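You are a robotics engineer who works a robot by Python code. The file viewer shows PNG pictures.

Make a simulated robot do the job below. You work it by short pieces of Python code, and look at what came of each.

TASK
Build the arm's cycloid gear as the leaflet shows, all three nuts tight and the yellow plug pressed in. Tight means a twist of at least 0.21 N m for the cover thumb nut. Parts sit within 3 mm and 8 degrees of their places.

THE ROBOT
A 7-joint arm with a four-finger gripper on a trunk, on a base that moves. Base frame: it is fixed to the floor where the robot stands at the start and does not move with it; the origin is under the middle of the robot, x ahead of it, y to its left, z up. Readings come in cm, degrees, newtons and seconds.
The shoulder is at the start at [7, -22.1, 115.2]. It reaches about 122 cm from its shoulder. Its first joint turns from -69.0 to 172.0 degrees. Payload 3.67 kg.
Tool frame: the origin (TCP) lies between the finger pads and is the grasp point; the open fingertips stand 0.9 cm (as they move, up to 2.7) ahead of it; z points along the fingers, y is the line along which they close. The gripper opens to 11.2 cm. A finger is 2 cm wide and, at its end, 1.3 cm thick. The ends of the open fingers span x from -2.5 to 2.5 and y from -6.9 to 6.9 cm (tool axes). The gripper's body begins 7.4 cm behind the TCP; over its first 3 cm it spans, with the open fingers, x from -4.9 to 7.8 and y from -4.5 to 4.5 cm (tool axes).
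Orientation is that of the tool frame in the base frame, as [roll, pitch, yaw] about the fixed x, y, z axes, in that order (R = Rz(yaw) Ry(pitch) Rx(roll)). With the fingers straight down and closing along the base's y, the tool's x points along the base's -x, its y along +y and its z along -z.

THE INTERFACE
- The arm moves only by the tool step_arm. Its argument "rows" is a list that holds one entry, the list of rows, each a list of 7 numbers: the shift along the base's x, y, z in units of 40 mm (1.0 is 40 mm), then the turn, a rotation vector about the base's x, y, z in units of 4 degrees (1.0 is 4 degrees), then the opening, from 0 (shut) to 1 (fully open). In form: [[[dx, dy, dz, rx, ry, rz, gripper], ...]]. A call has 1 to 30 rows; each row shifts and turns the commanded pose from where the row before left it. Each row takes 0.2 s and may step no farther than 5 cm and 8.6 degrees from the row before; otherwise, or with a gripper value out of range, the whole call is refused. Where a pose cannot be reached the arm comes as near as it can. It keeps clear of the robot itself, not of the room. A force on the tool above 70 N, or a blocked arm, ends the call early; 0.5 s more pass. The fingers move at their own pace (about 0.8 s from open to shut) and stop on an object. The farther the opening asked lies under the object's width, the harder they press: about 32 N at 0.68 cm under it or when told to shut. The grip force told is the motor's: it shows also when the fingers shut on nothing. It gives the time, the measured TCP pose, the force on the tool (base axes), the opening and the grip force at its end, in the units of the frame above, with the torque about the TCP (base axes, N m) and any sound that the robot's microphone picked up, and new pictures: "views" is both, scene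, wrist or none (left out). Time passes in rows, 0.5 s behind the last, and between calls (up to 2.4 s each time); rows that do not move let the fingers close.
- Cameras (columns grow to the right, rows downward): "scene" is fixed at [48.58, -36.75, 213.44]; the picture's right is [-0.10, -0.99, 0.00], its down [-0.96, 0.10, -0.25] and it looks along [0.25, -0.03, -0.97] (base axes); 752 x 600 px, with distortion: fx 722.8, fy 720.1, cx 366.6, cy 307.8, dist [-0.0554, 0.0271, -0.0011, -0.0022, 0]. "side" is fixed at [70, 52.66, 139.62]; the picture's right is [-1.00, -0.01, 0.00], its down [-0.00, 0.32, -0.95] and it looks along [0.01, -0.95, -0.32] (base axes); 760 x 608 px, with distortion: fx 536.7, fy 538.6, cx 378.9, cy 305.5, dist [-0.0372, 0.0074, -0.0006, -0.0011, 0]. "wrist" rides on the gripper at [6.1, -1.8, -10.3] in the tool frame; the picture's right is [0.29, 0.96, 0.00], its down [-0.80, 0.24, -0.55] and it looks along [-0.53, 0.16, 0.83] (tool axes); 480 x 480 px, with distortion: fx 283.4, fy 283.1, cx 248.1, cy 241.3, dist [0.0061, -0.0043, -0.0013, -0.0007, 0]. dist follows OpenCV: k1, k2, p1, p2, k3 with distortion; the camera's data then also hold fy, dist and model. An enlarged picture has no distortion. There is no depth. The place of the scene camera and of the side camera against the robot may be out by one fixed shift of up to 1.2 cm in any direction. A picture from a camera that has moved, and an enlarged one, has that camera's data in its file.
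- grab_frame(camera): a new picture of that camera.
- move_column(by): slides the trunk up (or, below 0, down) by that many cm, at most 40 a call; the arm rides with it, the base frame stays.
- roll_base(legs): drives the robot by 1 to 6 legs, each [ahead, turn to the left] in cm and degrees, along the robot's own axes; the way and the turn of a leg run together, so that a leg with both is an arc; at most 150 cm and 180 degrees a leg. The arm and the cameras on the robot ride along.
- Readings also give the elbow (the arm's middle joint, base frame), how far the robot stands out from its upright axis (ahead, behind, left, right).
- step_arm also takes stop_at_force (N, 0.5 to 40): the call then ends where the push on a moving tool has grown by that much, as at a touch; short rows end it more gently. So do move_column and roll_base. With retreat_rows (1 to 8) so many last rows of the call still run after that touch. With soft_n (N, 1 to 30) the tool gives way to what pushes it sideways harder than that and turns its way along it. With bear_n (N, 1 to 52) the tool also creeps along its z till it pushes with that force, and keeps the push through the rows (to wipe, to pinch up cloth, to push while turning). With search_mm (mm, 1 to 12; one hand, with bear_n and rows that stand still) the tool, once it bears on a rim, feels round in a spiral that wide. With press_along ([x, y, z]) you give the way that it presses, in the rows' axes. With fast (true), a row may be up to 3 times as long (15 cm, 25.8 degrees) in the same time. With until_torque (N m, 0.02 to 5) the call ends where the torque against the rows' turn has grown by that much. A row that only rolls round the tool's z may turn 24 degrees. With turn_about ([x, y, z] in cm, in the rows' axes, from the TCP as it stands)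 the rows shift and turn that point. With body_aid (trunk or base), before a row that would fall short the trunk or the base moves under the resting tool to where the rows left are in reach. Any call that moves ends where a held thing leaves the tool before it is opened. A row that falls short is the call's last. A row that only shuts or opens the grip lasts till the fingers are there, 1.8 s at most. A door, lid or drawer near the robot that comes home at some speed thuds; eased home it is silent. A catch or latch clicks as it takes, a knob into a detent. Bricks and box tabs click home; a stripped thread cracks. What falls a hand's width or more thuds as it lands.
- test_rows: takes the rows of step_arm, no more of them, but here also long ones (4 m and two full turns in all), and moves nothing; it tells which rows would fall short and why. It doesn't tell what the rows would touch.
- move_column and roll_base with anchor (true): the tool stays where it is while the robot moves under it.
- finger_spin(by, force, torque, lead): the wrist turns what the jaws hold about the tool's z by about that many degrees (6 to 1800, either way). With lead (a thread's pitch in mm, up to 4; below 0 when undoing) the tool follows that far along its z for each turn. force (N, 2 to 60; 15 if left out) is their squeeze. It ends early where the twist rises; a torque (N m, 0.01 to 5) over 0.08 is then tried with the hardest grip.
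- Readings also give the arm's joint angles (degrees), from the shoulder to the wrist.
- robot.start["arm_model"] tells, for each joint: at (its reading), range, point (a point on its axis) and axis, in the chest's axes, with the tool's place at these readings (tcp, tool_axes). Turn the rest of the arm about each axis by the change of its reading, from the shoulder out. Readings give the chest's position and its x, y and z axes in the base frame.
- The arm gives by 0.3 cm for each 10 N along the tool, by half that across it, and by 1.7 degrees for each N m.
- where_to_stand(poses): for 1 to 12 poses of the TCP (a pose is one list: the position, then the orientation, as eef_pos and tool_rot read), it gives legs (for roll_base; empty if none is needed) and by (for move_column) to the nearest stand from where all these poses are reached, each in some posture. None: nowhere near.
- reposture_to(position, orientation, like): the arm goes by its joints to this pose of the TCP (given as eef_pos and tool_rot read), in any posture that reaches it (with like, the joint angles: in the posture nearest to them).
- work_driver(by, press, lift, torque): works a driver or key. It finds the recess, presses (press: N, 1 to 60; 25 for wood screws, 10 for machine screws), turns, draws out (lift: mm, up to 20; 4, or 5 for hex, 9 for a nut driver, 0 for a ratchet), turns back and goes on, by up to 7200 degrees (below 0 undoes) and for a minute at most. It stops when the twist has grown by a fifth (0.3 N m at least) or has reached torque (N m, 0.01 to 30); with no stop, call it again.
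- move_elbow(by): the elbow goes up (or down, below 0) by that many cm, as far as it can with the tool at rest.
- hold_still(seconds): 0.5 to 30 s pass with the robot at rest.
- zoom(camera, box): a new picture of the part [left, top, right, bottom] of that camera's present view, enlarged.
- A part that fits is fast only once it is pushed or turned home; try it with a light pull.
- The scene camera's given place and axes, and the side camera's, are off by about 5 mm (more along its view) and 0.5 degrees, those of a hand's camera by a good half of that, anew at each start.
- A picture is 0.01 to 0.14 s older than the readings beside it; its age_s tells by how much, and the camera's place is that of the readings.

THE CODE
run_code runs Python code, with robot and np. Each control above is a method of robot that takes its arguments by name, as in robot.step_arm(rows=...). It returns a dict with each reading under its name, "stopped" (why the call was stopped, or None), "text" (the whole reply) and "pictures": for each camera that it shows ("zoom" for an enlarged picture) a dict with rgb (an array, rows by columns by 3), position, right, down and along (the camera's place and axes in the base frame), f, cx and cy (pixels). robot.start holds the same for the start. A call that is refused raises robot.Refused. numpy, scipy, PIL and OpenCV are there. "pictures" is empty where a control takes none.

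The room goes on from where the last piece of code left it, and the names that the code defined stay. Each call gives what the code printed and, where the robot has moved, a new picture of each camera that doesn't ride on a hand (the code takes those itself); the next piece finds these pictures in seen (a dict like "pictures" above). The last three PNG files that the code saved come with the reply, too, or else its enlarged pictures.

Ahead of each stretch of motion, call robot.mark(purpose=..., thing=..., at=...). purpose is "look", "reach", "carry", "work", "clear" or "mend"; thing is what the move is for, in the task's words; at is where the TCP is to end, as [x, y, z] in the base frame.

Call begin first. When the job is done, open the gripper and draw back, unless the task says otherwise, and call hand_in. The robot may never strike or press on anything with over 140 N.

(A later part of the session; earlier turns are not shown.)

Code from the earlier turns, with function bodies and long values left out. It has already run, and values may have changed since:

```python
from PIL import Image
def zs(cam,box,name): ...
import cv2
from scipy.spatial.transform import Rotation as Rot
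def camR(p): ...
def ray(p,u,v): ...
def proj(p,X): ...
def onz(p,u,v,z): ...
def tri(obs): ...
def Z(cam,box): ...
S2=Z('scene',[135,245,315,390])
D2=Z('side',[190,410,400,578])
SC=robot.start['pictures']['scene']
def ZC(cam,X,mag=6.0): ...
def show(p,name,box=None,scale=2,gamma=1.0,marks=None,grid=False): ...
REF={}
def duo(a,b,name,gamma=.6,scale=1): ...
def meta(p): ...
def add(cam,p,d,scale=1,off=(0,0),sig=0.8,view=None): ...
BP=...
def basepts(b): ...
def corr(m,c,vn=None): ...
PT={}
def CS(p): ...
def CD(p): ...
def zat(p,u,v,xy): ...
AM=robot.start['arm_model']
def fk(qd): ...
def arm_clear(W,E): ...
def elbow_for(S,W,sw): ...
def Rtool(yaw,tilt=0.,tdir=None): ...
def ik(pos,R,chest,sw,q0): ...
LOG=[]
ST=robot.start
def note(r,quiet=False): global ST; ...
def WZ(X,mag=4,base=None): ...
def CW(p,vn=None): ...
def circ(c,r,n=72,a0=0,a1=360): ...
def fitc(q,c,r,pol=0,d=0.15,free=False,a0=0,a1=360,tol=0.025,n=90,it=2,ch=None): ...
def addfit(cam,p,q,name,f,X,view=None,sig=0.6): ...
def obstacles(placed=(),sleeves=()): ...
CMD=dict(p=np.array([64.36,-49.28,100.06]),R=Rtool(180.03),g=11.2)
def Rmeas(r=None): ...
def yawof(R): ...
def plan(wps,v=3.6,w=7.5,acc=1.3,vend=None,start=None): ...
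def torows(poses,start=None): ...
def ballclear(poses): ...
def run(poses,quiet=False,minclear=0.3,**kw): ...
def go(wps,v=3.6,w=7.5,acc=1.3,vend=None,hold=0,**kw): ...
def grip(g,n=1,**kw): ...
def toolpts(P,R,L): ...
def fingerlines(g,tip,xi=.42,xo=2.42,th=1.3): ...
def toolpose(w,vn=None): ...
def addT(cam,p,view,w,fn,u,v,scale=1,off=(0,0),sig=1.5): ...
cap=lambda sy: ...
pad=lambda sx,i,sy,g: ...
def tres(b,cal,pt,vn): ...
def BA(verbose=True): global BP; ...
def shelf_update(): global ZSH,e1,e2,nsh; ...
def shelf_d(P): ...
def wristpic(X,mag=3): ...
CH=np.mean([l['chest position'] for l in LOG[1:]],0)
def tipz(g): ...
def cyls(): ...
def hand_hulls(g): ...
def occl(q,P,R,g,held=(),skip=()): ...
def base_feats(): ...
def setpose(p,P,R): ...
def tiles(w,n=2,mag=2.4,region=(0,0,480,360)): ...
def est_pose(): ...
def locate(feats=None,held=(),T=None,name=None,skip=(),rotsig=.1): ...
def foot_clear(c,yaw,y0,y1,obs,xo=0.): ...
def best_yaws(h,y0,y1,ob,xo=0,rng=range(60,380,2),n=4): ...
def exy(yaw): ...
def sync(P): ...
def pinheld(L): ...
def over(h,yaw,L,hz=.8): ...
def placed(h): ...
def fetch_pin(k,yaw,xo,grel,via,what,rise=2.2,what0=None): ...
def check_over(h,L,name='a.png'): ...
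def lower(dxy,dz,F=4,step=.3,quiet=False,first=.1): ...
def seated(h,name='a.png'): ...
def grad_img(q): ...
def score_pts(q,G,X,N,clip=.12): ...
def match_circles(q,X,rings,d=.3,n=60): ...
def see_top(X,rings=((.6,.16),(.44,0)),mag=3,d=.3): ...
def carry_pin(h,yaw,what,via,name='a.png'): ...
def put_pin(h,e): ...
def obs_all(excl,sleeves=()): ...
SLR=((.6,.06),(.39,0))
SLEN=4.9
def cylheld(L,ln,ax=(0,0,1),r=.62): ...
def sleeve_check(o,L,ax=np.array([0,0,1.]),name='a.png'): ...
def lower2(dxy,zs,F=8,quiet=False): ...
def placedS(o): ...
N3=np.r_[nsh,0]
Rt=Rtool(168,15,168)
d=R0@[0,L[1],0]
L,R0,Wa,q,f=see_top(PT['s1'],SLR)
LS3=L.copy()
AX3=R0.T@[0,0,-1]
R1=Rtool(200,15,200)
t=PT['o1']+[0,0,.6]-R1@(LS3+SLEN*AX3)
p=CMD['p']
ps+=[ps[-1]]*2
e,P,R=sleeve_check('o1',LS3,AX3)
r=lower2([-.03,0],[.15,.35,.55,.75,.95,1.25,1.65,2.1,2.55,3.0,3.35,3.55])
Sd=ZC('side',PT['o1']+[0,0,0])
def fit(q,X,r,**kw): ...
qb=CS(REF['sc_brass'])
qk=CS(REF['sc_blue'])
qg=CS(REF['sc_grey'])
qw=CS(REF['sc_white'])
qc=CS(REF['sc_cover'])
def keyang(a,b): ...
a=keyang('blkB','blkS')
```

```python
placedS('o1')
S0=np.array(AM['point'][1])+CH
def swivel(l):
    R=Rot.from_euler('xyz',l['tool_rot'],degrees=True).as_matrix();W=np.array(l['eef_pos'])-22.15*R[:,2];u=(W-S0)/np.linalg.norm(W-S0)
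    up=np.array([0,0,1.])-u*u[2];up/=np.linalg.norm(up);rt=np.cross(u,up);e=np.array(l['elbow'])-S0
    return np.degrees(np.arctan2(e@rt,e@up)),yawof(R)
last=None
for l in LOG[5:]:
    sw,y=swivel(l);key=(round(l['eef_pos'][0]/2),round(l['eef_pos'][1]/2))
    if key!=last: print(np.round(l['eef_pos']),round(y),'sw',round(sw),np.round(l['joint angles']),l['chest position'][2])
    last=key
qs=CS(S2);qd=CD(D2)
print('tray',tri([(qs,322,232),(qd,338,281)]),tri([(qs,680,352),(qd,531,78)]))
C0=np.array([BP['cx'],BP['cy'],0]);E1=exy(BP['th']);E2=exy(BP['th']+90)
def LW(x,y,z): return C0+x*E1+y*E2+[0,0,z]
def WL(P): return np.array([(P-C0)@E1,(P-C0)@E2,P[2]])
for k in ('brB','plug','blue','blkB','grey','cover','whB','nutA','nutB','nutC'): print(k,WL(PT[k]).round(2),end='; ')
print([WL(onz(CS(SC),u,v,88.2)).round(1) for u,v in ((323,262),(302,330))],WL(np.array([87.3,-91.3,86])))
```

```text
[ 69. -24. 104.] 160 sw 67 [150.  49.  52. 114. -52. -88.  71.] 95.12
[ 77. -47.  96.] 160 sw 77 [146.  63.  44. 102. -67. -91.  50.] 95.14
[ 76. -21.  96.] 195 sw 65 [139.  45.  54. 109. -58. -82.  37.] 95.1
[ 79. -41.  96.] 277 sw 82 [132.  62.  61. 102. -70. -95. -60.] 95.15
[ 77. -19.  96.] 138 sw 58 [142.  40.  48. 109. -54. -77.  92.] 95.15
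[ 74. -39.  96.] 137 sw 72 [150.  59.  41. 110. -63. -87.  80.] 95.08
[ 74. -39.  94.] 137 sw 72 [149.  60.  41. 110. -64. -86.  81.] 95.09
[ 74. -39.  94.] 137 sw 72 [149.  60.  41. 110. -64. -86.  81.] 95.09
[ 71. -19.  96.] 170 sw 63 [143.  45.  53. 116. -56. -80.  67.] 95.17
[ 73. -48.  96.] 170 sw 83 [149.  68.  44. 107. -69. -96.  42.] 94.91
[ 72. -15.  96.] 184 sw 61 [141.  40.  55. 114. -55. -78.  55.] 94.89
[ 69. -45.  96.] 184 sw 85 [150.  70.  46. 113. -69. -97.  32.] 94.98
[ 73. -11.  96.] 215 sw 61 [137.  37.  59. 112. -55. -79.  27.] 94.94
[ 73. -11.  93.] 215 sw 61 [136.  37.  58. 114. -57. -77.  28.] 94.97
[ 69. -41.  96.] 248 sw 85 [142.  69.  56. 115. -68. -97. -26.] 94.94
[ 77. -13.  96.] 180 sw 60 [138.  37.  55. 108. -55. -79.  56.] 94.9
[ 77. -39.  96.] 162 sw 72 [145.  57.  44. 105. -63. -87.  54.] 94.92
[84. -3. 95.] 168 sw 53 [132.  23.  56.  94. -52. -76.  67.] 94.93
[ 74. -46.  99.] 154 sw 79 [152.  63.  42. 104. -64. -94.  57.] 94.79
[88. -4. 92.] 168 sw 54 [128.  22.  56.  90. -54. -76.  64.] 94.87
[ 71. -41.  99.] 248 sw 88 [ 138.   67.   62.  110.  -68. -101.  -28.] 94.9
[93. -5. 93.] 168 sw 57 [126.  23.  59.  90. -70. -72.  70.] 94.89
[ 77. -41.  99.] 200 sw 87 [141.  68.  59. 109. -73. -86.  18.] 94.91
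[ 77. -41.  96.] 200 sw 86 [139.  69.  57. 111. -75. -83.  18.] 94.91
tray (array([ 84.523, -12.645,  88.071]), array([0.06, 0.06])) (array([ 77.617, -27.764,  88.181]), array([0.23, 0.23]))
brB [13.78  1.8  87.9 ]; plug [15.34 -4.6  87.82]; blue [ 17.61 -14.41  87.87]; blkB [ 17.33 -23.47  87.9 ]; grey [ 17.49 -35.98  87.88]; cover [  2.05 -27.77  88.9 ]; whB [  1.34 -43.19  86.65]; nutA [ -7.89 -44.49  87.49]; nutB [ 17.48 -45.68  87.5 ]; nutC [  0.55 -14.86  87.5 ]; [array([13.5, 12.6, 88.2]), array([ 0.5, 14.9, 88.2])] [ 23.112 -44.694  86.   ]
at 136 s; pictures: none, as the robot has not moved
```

```python
ZT=85.9
def cylpts(c,r,z0,z1,top=True,st=.25):
    n=max(10,int(2*np.pi*r/st));P=[circ([c[0],c[1],z],r,n) for z in np.linspace(z0,z1,max(2,int((z1-z0)/.4)+1))]
    if top:
        for rr in np.arange(r-.5,0,-.5): P.append(circ([c[0],c[1],z1],rr,max(6,int(2*np.pi*rr/.5))))
    return np.vstack(P)
CAMC={'brass':PT['brB']+.3*exy(keyang('brB','brS')-90),'black':PT['blkB']+.3*exy(keyang('blkB','blkS')+90)}
LOOSE={'brass':cylpts(CAMC['brass'],1.45,ZT,87.9),'black':cylpts(CAMC['black'],1.45,ZT,87.9),'plug':cylpts(PT['plug'],1.5,ZT,87.85),
 'blue':np.vstack([cylpts(PT['blue'],4.8,ZT,86.9),cylpts(PT['blue'],1.8,ZT,87.9)]),'grey':np.vstack([cylpts(PT['grey'],4.8,ZT,86.9),cylpts(PT['grey'],1.8,ZT,87.9)]),
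 'cover':np.vstack([cylpts(PT['cover'],7.5,ZT,86.7),cylpts(PT['cover'],2.1,ZT,88.9)]),'white':cylpts(PT['whB'],2.05,ZT,86.7)}
for k in ('nutA','nutB','nutC'): LOOSE[k]=cylpts(PT[k],1.42,ZT,87.5)
tr=[onz(CS(SC),u,v,88.2) for u,v in ((236,237),(323,262),(302,330),(212,298))]
FIX={'tray':np.vstack([np.linspace(tr[i],tr[(i+1)%4],60)-[0,0,z] for i in range(4) for z in (0,1,2)]),
 'plate':np.array([LW(x,y,87.1) for x in np.linspace(-9,9,37) for y in np.linspace(-9,9,37)]),'disc':cylpts(C0,7.4,87.1,88.1),
 'bolts':np.vstack([cylpts(PT[k],.45,87.1,87.5) for k in ('bFL','bNL','bNR','bFR')]),
 'leg':np.vstack([np.linspace(LW(x,y,86),LW(x,y,119),60) for x in (22.8,24.5) for y in (-44.5,-45.5,-46.5)]),
 'wall':np.array([LW(24.6,y,z) for y in np.arange(-50,10,1.) for z in np.arange(86,119,1.5)])}
def hand_boxes(g):
    t=tipz(g);h=g/2
    return [((.47,2.55),(h,h+1.33),(t-2,t)),((.47,2.55),(h,h+1.9),(t-4.3,t-2)),((.3,2.7),(h,h+2.15),(t-5.9,t-4.2)),((.4,2.7),(min(h,1.5),max(h+2,3.8)),(-7.4,t-5.9))]
def boxd(L,b): return np.linalg.norm(np.stack([np.maximum(np.maximum(b[i][0]-L[:,i],L[:,i]-b[i][1]),0) for i in range(3)],1),axis=1)
def clearance(poses,held=None,skip=(),sub=3,g0=None,verbose=True):
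    """held=(L top centre, r, height)"""
    ob={**FIX,**LOOSE};ob.update({'post%d'%i:cylpts(c,r,a,b,False) for i,(c,r,a,b) in enumerate(cyls())})
    names=[k for k in ob if k not in skip];X=np.vstack([ob[k] for k in names]);idn=np.concatenate([[i]*len(ob[k]) for i,k in enumerate(names)])
    prev=(CMD['p'],CMD['R'],g0 or ST['finger_gap']);out=[]
    for n,(P,R,g) in enumerate(poses):
        best=(9,None);bh=(9,None);gg=g0 or g
        for a in np.linspace(0,1,sub+1)[1:]:
            Pa=prev[0]+(P-prev[0])*a;Ra=Rot.from_rotvec(Rot.from_matrix(R@prev[1].T).as_rotvec()*a).as_matrix()@prev[1]
            L=(X-Pa)@Ra;near=np.linalg.norm(L,axis=1)<20;L=L[near];ii=idn[near]
            if not len(L): continue
            La=np.c_[np.abs(L[:,:2]),L[:,2]]
            d=np.min([boxd(La,b) for b in hand_boxes(gg)]+[boxd(L,((-4.9,8.2),(-4.5,4.5),(-18,-7.4)))],0)
            if d.min()<best[0]: best=(round(float(d.min()),2),names[ii[d.argmin()]])
            if held is not None:
                c,r,hh=held;d=np.hypot(np.maximum(np.linalg.norm(L[:,:2]-c[:2],axis=1)-r,0),np.maximum(np.maximum(c[2]-L[:,2],L[:,2]-c[2]-hh),0))
                if d.min()<bh[0]: bh=(round(float(d.min()),2),names[ii[d.argmin()]])
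        out.append((best,bh));prev=(P,R,g)
    if verbose: print('n',len(poses),'ball %.2f'%ballclear(poses),'hand',[(i,*o[0]) for i,o in enumerate(out) if o[0][0]<.8],'held',[(i,*o[1]) for i,o in enumerate(out) if o[1][0]<.8])
    return min(o[0][0] for o in out),min(o[1][0] for o in out)
p=CMD['p'];cb=WL(CAMC['brass']);R1=Rtool(168)
ps=plan([(p+[-.3,0,2.0],None,1.6),(LW(3.2,7,98.3),Rtool(182,6,182),3.8),(LW(3.8,10,95),R1),(LW(6.5,9.9,91.7),),(LW(10.5,7,91.2),),(LW(cb[0],cb[1],91.2),)],v=3,vend=.8)
clearance(ps)
```

```text
n 13 ball 0.96 hand [(0, 0.44, 'post20'), (7, 0.77, 'tray'), (9, 0.61, 'brass'), (10, 0.61, 'brass'), (11, 0.61, 'brass'), (12, 0.61, 'brass')] held []
at 136 s; pictures: none, as the robot has not moved
```

```python
robot.mark(purpose='reach',thing='the brass cam',at=list(map(float,CAMC['brass']+[0,0,2.0])))
run(ps)
print('forearm',arm_clear(CMD['p']+[0,0,22.15],np.array(ST['elbow'])))
def cam_model(ecc,Rout=1.45,rb=.5,rs=.27,dzo=.04):
    """rings in the part's frame (origin: big hole's top centre, x toward the key hole)"""
    return [((0,ecc,-dzo),Rout,90),((0,0,0),rb,50),((.9,0,0),rs,40)]
def match_model(q,X,ang,rings,d=.25,da=6,mask=None):
    G=grad_img(q);N0=np.vstack([circ([0,0,0],1,n) for c,r,n in rings]);Y0=np.vstack([circ(c,r,n) for c,r,n in rings])
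    def place(x):
        Rz=Rot.from_euler('z',ang+x[2],degrees=True).as_matrix();return Y0@Rz.T+np.array(X)+[x[0],x[1],0],N0@Rz.T
    keep=np.ones(len(Y0),bool)
    if mask is not None:
        uv=proj(q,place([0,0,0])[0]);keep=(uv>8).all(1)&(uv<np.array(mask.shape[::-1])-8).all(1);keep[keep]=mask[uv[keep,1].astype(int),uv[keep,0].astype(int)]==0
    x=np.zeros(3)
    for dd,st,aa,sa in ((d,.035,da,max(da/3,.01)),(.04,.01,da/3,max(da/9,.01)),(.012,.004,da/10,max(da/30,.01))):
        gx=np.arange(-dd,dd+1e-6,st);best=(-9,None)
        for a in np.arange(-aa,aa+1e-6,sa):
            Y,N=place([x[0],x[1],x[2]+a]);Y=Y[keep];N=N[keep];O=np.array([[i,j,0] for i in gx for j in gx])
            s=score_pts(q,G,(Y[None]+O[:,None]).reshape(-1,3),np.tile(N,(len(O),1)),clip=.25).reshape(len(O),-1).mean(1)
            if s.max()>best[0]: best=(s.max(),np.array([x[0]+O[s.argmax(),0],x[1]+O[s.argmax(),1],x[2]+a]))
        x=best[1]
    return np.array(X)+[x[0],x[1],0],ang+x[2],best[0],place(x)[0][keep]
def handmask(q,P,R,g):
    m=np.zeros(q['rgb'].shape[:2],np.uint8);qq={k:v for k,v in q.items() if k!='dist'}
    for h in hand_hulls(g):
        h=toolpts(P,R,h);d=(h-q['position'])@q['along'];h=h[d>=.3]
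        if len(h)>2: cv2.fillConvexPoly(m,cv2.convexHull(np.clip(proj(qq,h),-2e4,2e4).astype(np.int32)),1)
    return m
def see_part(X,ang,rings,mag=3,d=.25,da=6,pose=None,name=None,mask=True,scale=1.3,gamma=.7):
    w,P0,R0=est_pose()
    if pose is not None: P0,R0=pose
    Wa=WZ(X,mag,setpose(w,P0,R0));q=CW(setpose(Wa,P0,R0))
    c,a,s,Y=match_model(q,X,ang,rings,d,da,handmask(q,P0,R0,ST['finger_gap']) if mask else None);L=R0.T@(c-P0)
    print('seen',c-X,'ang %.2f (%.2f)'%(a,a-ang),'score %.3f'%s,'in tool',L,'rel yaw %.2f'%(a-yawof(R0)))
    if name: show(Wa,name,scale=scale,gamma=gamma,marks=proj(q,Y))
    return dict(c=c,a=a,L=L,P=P0,R=R0,q=q,Y=Y,W=Wa)
s=see_part(PT['brB'],keyang('brB','brS'),cam_model(-.3),name='a.png',scale=2)
```

```text
t 139.1 pos [88.06, -43.53, 91.18] rot [-180.0, 0.0, 168.0] F [-0.6, 0.2, -0.3] T [-0.03, -0.04, 0.04] gap 3.84 gf 0.0 elb [43.48, -62.23, 113.97] j [129.3, 54.0, 53.3, 89.2, -68.1, -87.4, 39.3] stop None
    ["joints allow a turn about the tool's z of: [210.0, -210.0]"]
    meas-cmd [ 0.267  0.053 -0.02 ] [-0.  0.  0.]
forearm 0.9600200218951382
seen [-0.001  0.046  0.   ] ang 165.81 (-1.80) score 0.205 in tool [ 0.179 -0.292  3.254] rel yaw -2.16
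at 139 s; pictures: scene, side, a.png
```

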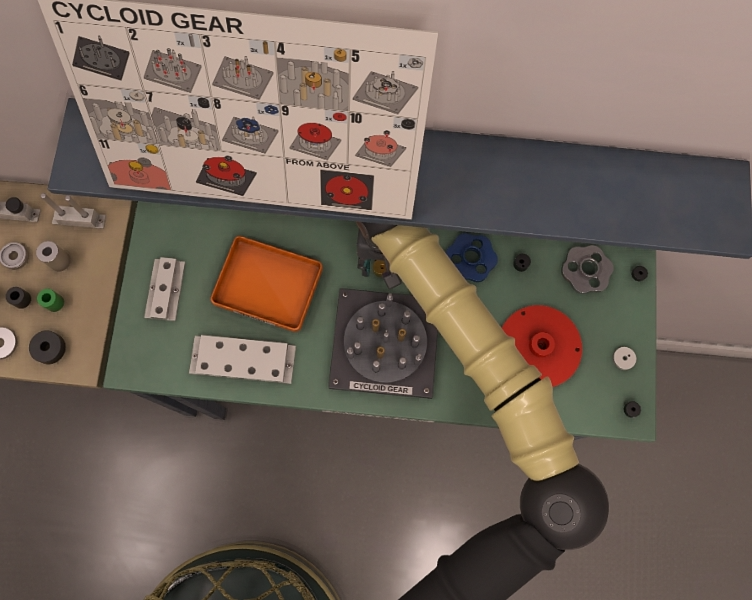

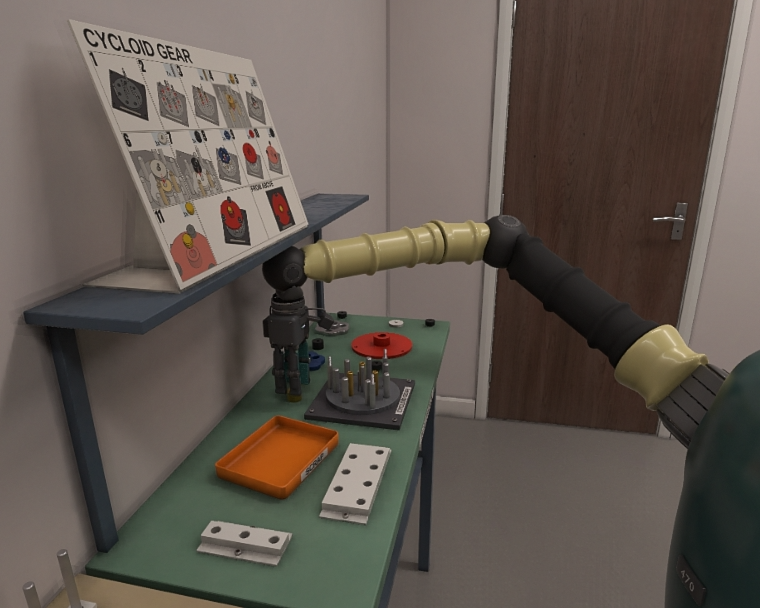

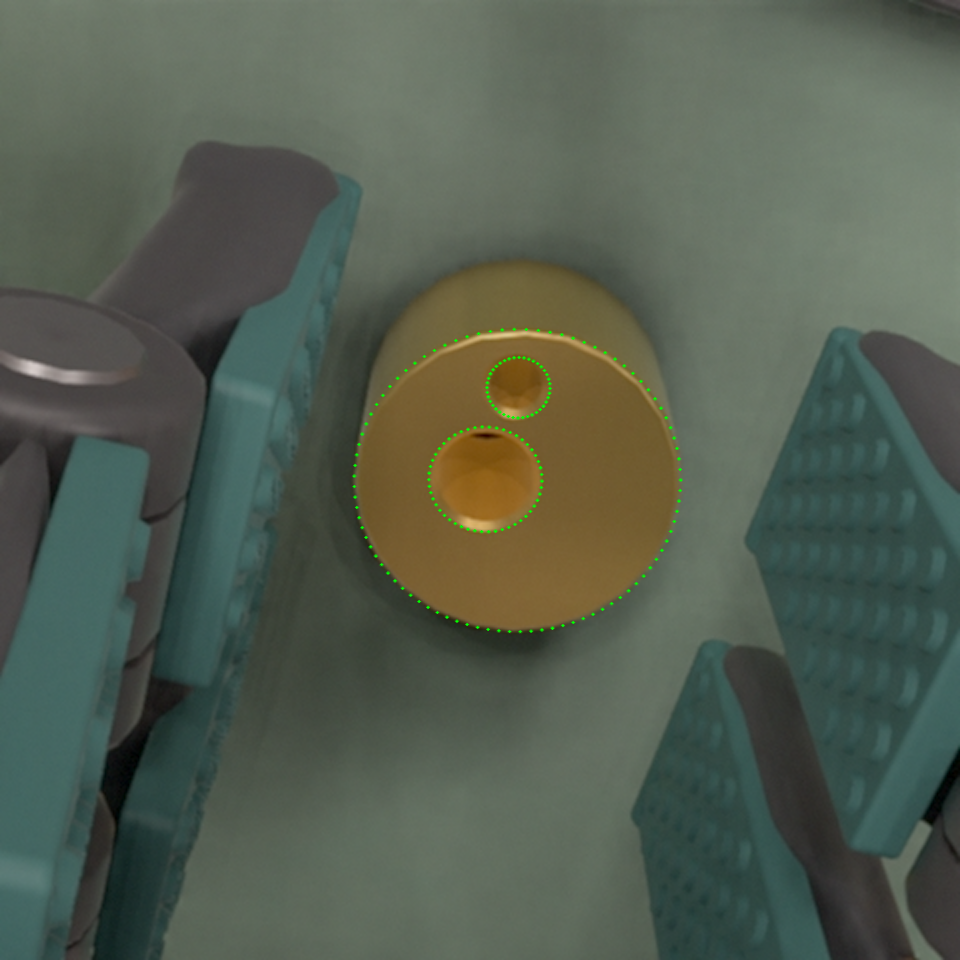

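```python
cc=s['c']+.3*exy(s['a']-90);Lc=s['R'].T@(cc-s['P']);print(Lc)
d=s['R']@(Lc-[.035,-.01,1.93])
go([(CMD['p']+d,None,3.4)],v=1.0,acc=.6,quiet=True)
grip(2.3,2)
s=see_part(s['c'],s['a'],cam_model(-.3),name='a.png',scale=1.5,d=.15,da=3)
cc=s['c']+.3*exy(s['a']-90);print(s['R'].T@(cc-s['P']))
HELD=dict(L=s['L'],rel=s['a']-yawof(s['R']))
p=CMD['p'];TH=BP['th'];yaw2=(TH-HELD['rel'])%360;R2=Rtool(yaw2)
t=np.r_[PT['shaft'][:2],PT['shaft'][2]+.5+2.0]-R2@HELD['L'];print(yaw2,t)
ps=plan([(p+[0,0,1.0],),(LW(12.6,4.5,91.4),),(LW(10.2,10,91.45),Rtool(185)),(LW(6.5,11.0,92.2),Rtool(205)),(LW(4,10.8,96),Rtool(240)),(LW(2.5,6.5,99.8),Rtool(290)),(t+[0,.6,1.2],R2),(t,)],v=2.6,acc=.8,vend=.6);ps+=[ps[-1]]*2
print(clearance(ps,held=(Lc*[0,0,0]+[0,0,1.93],1.45,2.0),skip=('brass',),g0=2.7))
```

```text
[0.168 0.007 3.255]
t 140.9 pos [87.75, -43.53, 89.86] rot [179.8, 0.0, 168.0] F [0.1, 0.1, 1.1] T [0.06, 0.01, 0.02] gap 2.7 gf 15.7 elb [43.56, -62.87, 113.54] j [129.0, 54.3, 52.7, 90.0, -68.4, -86.2, 39.6] stop None
    ['mean force: [-0.13, -0.23, 0.43]', "joints allow a turn about the tool's z of: [210.0, -210.0]"]
    meas-cmd [ 0.081  0.007 -0.015] [ 0.196 -0.042  0.   ]
seen [-0.049  0.015  0.   ] ang 165.71 (-0.10) score 0.207 in tool [-0.    -0.296  2.004] rel yaw -2.30
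[-0.012  0.004  2.005]
350.433872677494 [ 73.824 -43.101  98.187]
n 32 ball 0.71 hand [(4, 0.57, 'tray'), (5, 0.63, 'tray')] held [(4, 0.43, 'plate'), (5, 0.48, 'plate'), (6, 0.77, 'plate'), (29, 0.57, 'post9'), (30, 0.57, 'post9'), (31, 0.57, 'post9')]
(0.57, 0.43)
at 141 s; pictures: scene, side, a.png
```

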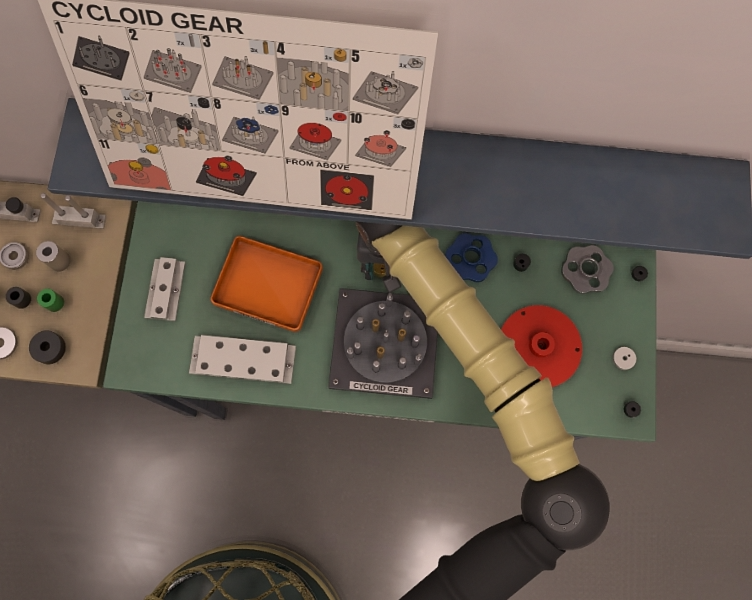

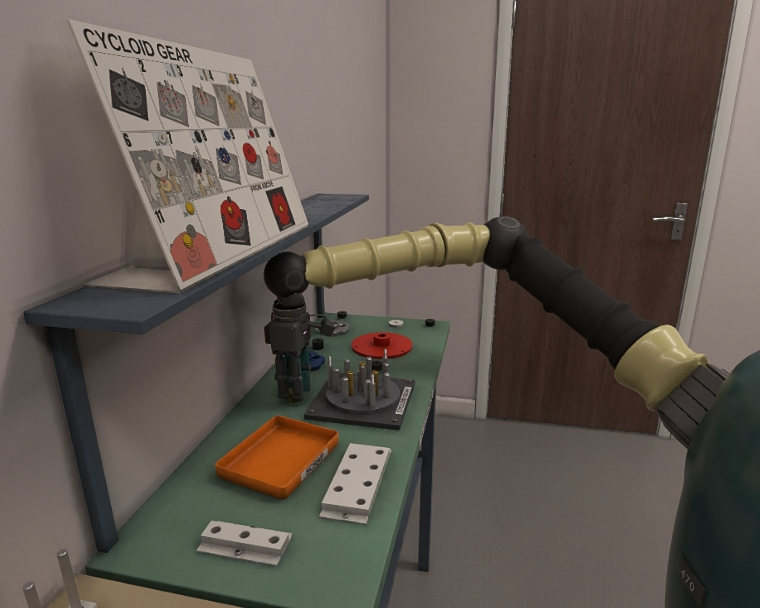

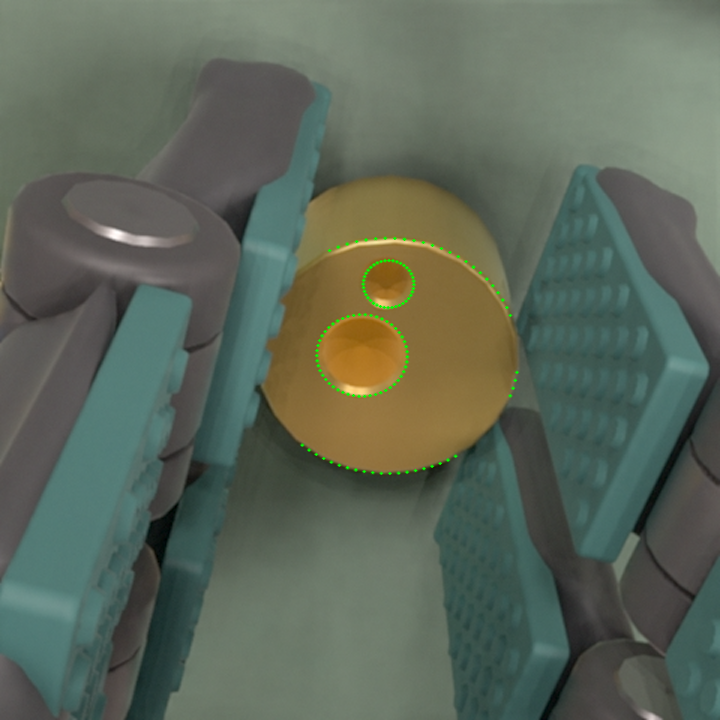

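```python
ps=plan([(p+[0,0,1.0],),(LW(12.6,4.5,91.4),Rtool(175)),(LW(10.2,10,91.45),Rtool(195)),(LW(6.5,11.0,92.2),Rtool(215)),(LW(4,10.8,96),Rtool(245)),(LW(2.5,6.5,99.8),Rtool(295)),(t+[0,.6,1.2],R2),(t,)],v=2.6,w=8.4,acc=.9,vend=.6);ps+=[ps[-1]]*2
print(clearance(ps,held=(np.array([0,0,2.0]),1.45,2.0),skip=('brass',),g0=2.7))
tr_=robot.test_rows(rows=[torows(ps)])['text'];print(tr_[:200])
assert len(ps)<=30 and 'every row' in tr_
robot.mark(purpose='carry',thing='the brass cam',at=list(map(float,t-[0,0,2.4])))
run(ps);LOOSE.pop('brass')
def part_check(rings,hh,rad,target,name='a.png',extra=None,mag=3,da=3):
    P,R=locate(held=cylheld(HELD['L']*[0,0,1],hh,r=rad+.1),rotsig=.04)
    s=see_part(P+R@HELD['L'],yawof(R)+HELD['rel'],rings,pose=(P,R),d=.12,da=da,mag=mag)
    print('part - target',s['c']-np.r_[target[:2],0],'ang err %.2f'%((s['a']-target[2]+180)%360-180))
    Sd=ZC('side',s['c']-[0,0,1.5]);qd=CD(Sd)
    Y=np.vstack([circ(np.array(s['c'])+Rot.from_euler('z',s['a'],degrees=True).apply(rings[0][0])-[0,0,z],rings[0][1],40) for z in (0,hh-.08)])
    Image.fromarray(np.hstack([show(s['W'],None,scale=1.5,gamma=.7,marks=proj(s['q'],s['Y'])),show(Sd,None,box=[200,120,560,480],scale=2,gamma=.6,marks=proj(qd,Y))])).save(name)
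    return s
s=part_check(cam_model(-.3),2.0,1.45,[BP['cx'],BP['cy'],TH])
```

```text
n 28 ball 0.70 hand [(4, 0.57, 'tray'), (5, 0.66, 'tray')] held [(3, 0.64, 'plate'), (4, 0.35, 'plate'), (5, 0.44, 'plate'), (25, 0.5, 'post9'), (26, 0.5, 'post9'), (27, 0.5, 'post9')]
(0.57, 0.35)
every row is in reach
t 146.6 pos [73.8, -43.03, 98.14] rot [180.0, 0.0, -9.5] F [0.6, -0.9, -1.7] T [0.0, -0.01, -0.01] gap 2.7 gf 15.3 elb [35.38, -69.13, 108.52] j [129.2, 67.9, 71.2, 106.5, -71.1, -103.1, -132.2] stop None
    ['mean force: [0.03, 0.29, -0.93]', "joints allow a turn about the tool's z of: [310.0, -40.0]"]
    meas-cmd [-0.024  0.071 -0.047] [-0.     0.     0.066]
locate: P [ 73.741 -43.148  98.039] P-cmd [-0.083 -0.047 -0.148] x [-0.111 -0.054 -0.068 -0.005  0.025 -0.038] inl [114   0   0   0  19] out 2 rms 0.011
seen [-0.001  0.016  0.   ] ang 346.93 (-1.30) score 0.236 in tool [-0.004 -0.312  2.004] rel yaw -3.60
part - target [-0.089 -0.032 96.035] ang err -1.20
at 147 s; pictures: scene, side, a.png
```

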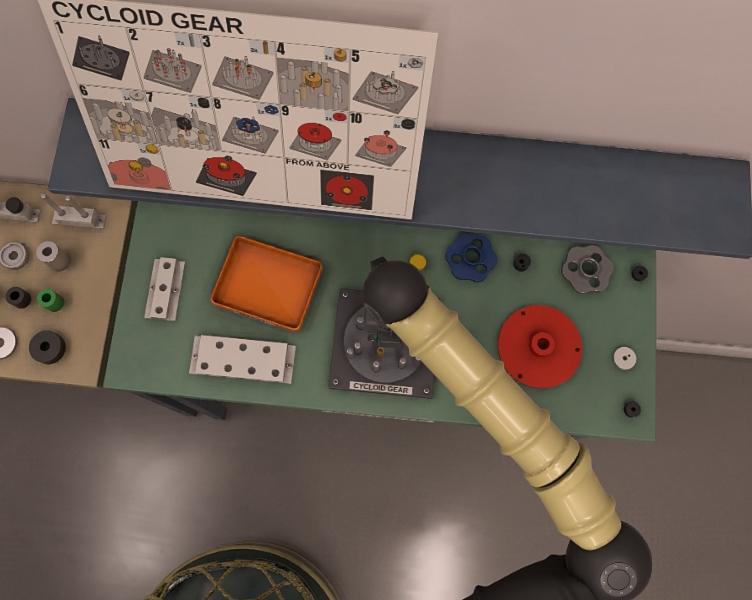

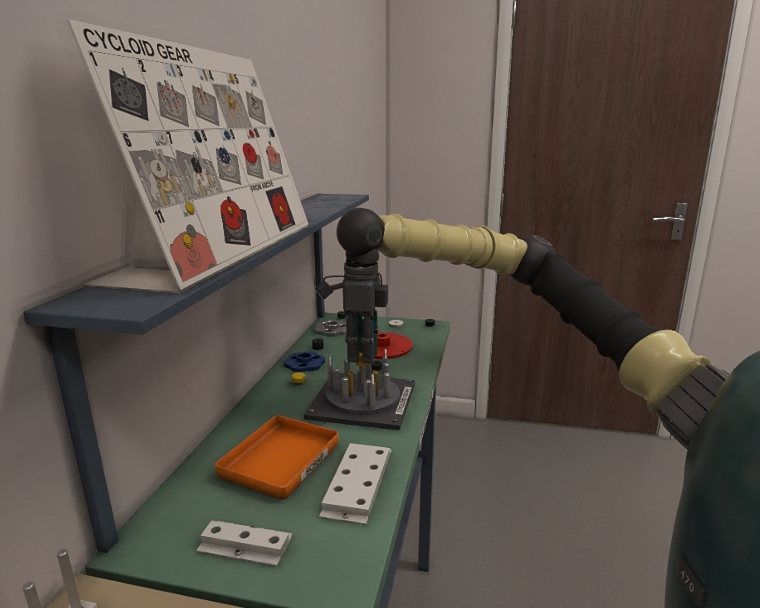

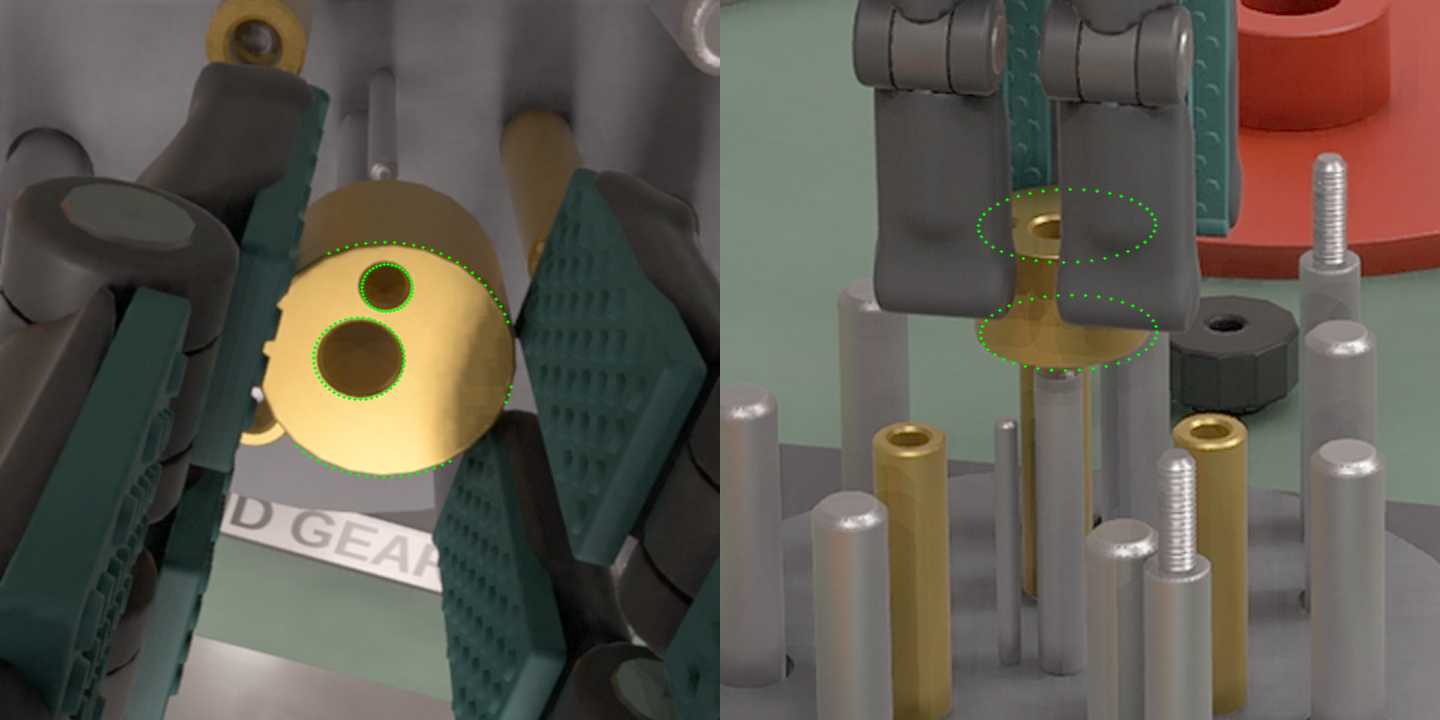

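```python
def lower3(dxy,dyaw,zs,F=6,quiet=False):
    p0=CMD['p']+[dxy[0],dxy[1],0];R=Rot.from_euler('z',dyaw,degrees=True).as_matrix()@CMD['R']
    return run([(p0+[0,0,-z],R,CMD['g']) for z in zs],stop_at_force=F,quiet=quiet)
r=lower3([.04,.03],.6,[.08,.25,.45,.65,.9,1.2,1.45,1.6,1.75,1.95,2.15,2.25])
HELD['L'][1]=-.3
s=part_check(cam_model(-.3),2.0,1.45,[BP['cx'],BP['cy'],TH])
```

```text
t 149.3 pos [73.87, -43.06, 96.44] rot [180.0, 0.2, -9.0] F [-1.2, -0.1, 0.1] T [-0.02, 0.03, 0.0] gap 2.7 gf 16.0 elb [35.12, -69.21, 107.35] j [127.3, 68.5, 71.8, 107.4, -72.2, -102.1, -132.4] stop stopped in row 11: the force on the tool changed by as much as was asked; the commanded pose now lies on the row's line, as far along as the tool got
    ["joints allow a turn about the tool's z of: [310.0, -40.0]", "stopped in row 11: the force on the tool changed by as much as was asked; the commanded pose now lies on the row's line, as far along as the tool got"]
locate: P [ 73.806 -43.095  96.4  ] P-cmd [-0.064 -0.035 -0.04 ] x [-0.119 -0.044 -0.055  0.001  0.037  0.015] inl [112   0   0   0  20] out 0 rms 0.010
seen [-0.011  0.005  0.   ] ang 348.37 (-0.30) score 0.237 in tool [-0.012 -0.303  2.004] rel yaw -2.60
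part - target [-0.039  0.014 94.396] ang err 0.24
at 149 s; pictures: scene, side, a.png
```

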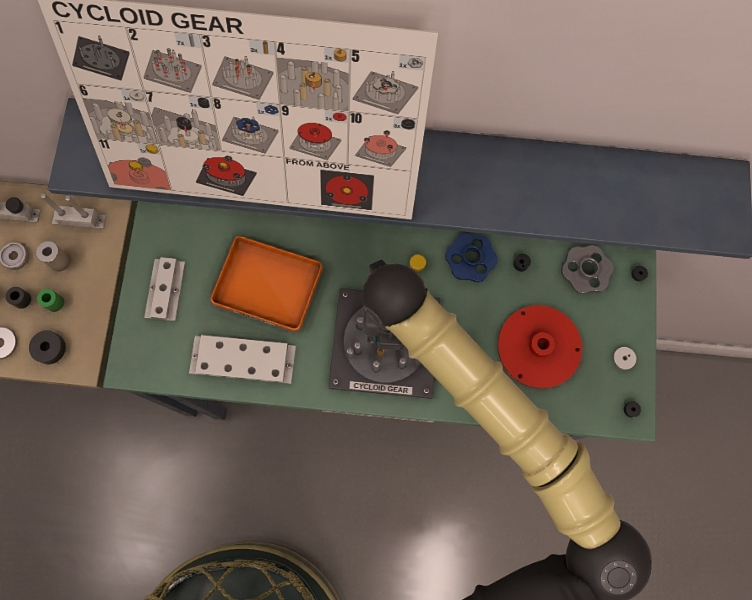

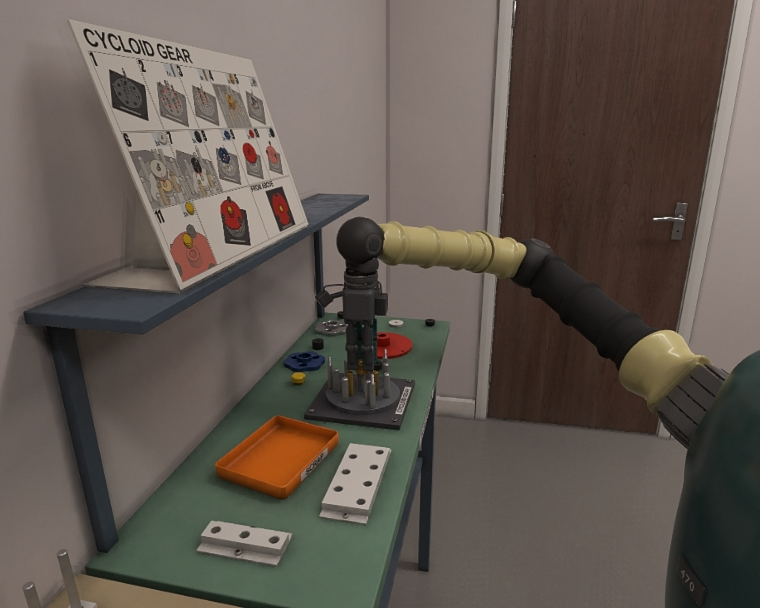

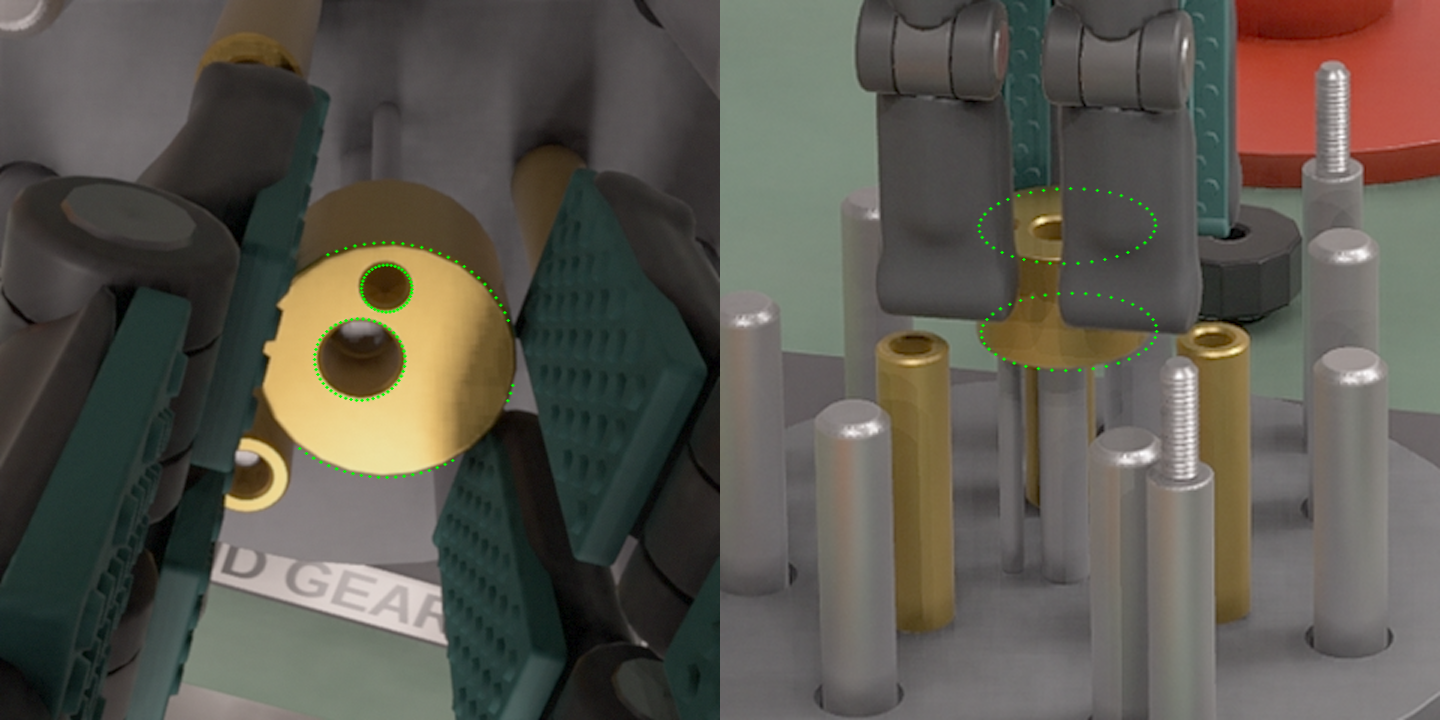

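```python
robot.mark(purpose='work',thing='the brass cam',at=list(map(float,CMD['p']-[0,0,.6])))
r=lower3([-.04,0],0,[.02,.12,.24,.36,.48,.6],F=10)
s=part_check(cam_model(-.3),2.0,1.45,[BP['cx'],BP['cy'],TH])
```

```text
t 150.8 pos [73.89, -43.08, 95.95] rot [-179.9, 0.1, -9.0] F [-0.9, -0.7, 0.5] T [-0.03, 0.01, 0.03] gap 2.7 gf 15.6 elb [35.37, -69.34, 107.31] j [127.1, 68.8, 71.5, 107.7, -72.5, -101.6, -132.4] stop None
    ["joints allow a turn about the tool's z of: [310.0, -40.0]"]
    meas-cmd [ 0.06 -0.02  0.11] [ 0.114  0.083 -0.034]
locate: P [ 73.769 -43.131  95.861] P-cmd [-0.061 -0.071  0.021] x [-0.204 -0.098 -0.031 -0.004  0.022  0.011] inl [112   0   0   0  20] out 0 rms 0.011
seen [-0.011  0.005  0.   ] ang 349.36 (0.70) score 0.237 in tool [-0.012 -0.303  2.004] rel yaw -1.60
part - target [-0.074 -0.019 93.858] ang err 1.22
at 151 s; pictures: scene, side, a.png
```

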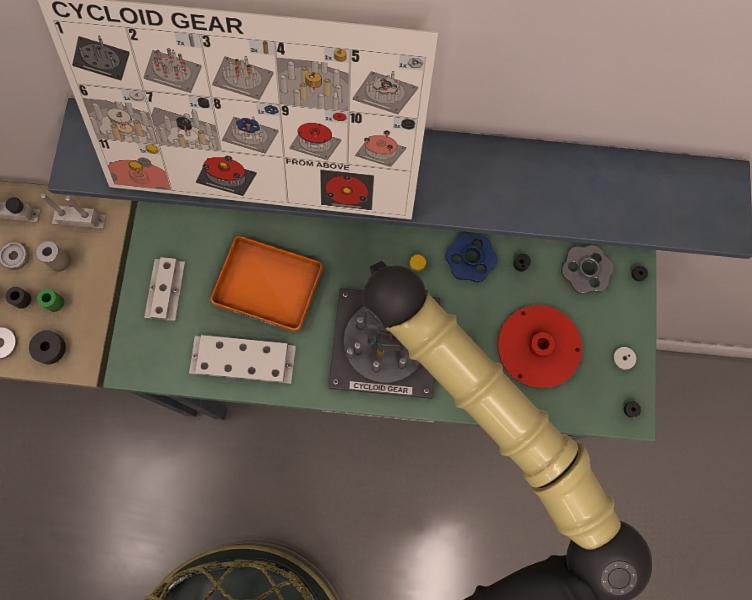

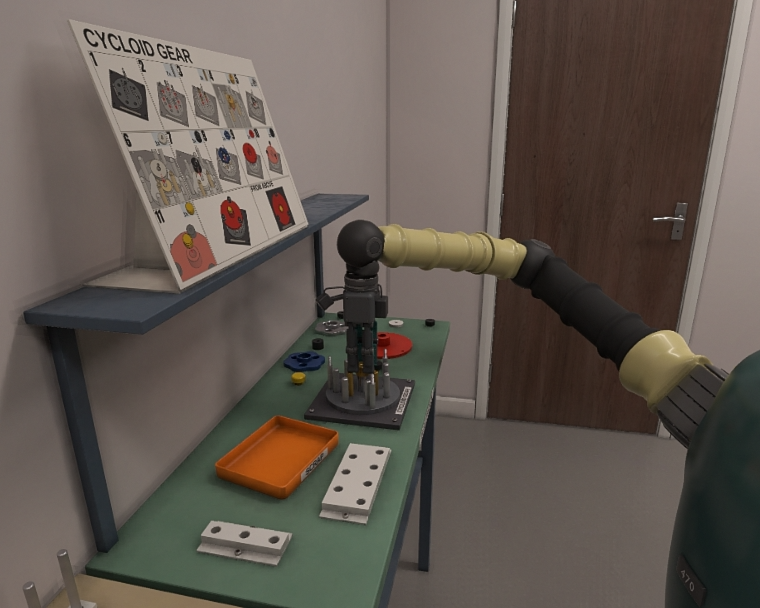

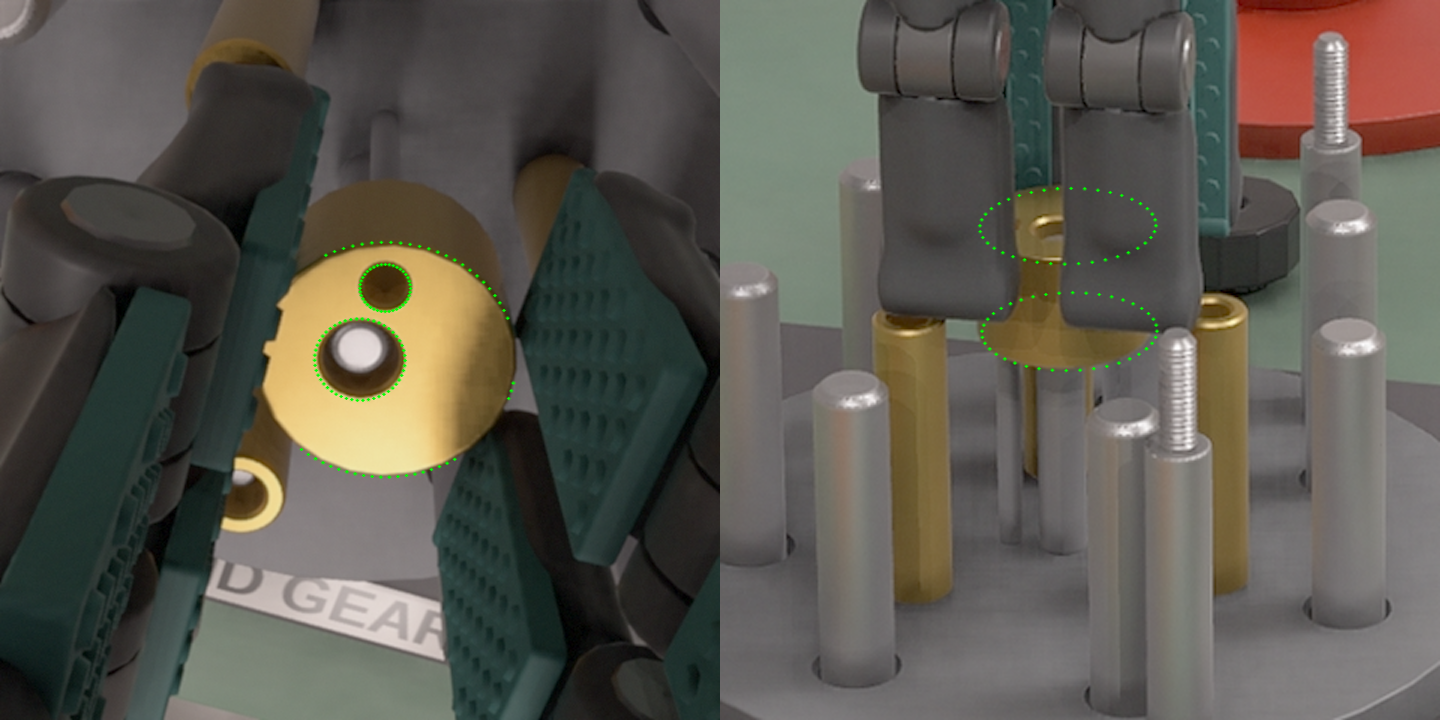

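```python
robot.mark(purpose='clear',thing='the brass cam',at=list(map(float,CMD['p'])))
grip(3.5,2)
P,R=s['P'],s['R']
def seat_view(rings,X,ang,name='a.png',pose=None,hh=None,mag=4):
    w,P0,R0=est_pose()
    if pose is not None: P0,R0=pose
    Rz=Rot.from_euler('z',ang,degrees=True);Y=np.vstack([Rz.apply(circ(c,r,n//2)) for c,r,n in rings])+X
    Wa=WZ(X,mag,setpose(w,P0,R0));q=CW(setpose(Wa,P0,R0));Sd=ZC('side',np.array(X)+[0,0,1]);qd=CD(Sd)
    Image.fromarray(np.hstack([show(Wa,None,scale=1.5,gamma=.7,marks=proj(q,Y)),show(Sd,None,box=[200,120,560,480],scale=2,gamma=.6,marks=proj(qd,Y))])).save(name)
seat_view(cam_model(-.3),np.array([BP['cx'],BP['cy'],BP['z0']+2]),TH,pose=(P,R))
```

```text
t 151.7 pos [73.86, -43.11, 95.95] rot [180.0, 0.1, -9.0] F [1.2, 0.3, 1.9] T [-0.02, -0.04, -0.02] gap 3.46 gf 0.1 elb [35.37, -69.34, 107.31] j [127.2, 68.9, 71.5, 107.8, -72.5, -101.6, -132.4] stop None
    ['mean force: [-0.18, -0.14, 1.91]', "joints allow a turn about the tool's z of: [310.0, -40.0]"]
    meas-cmd [ 0.03 -0.05  0.11] [ 0.016  0.099 -0.034]
at 152 s; pictures: scene, side, a.png
```

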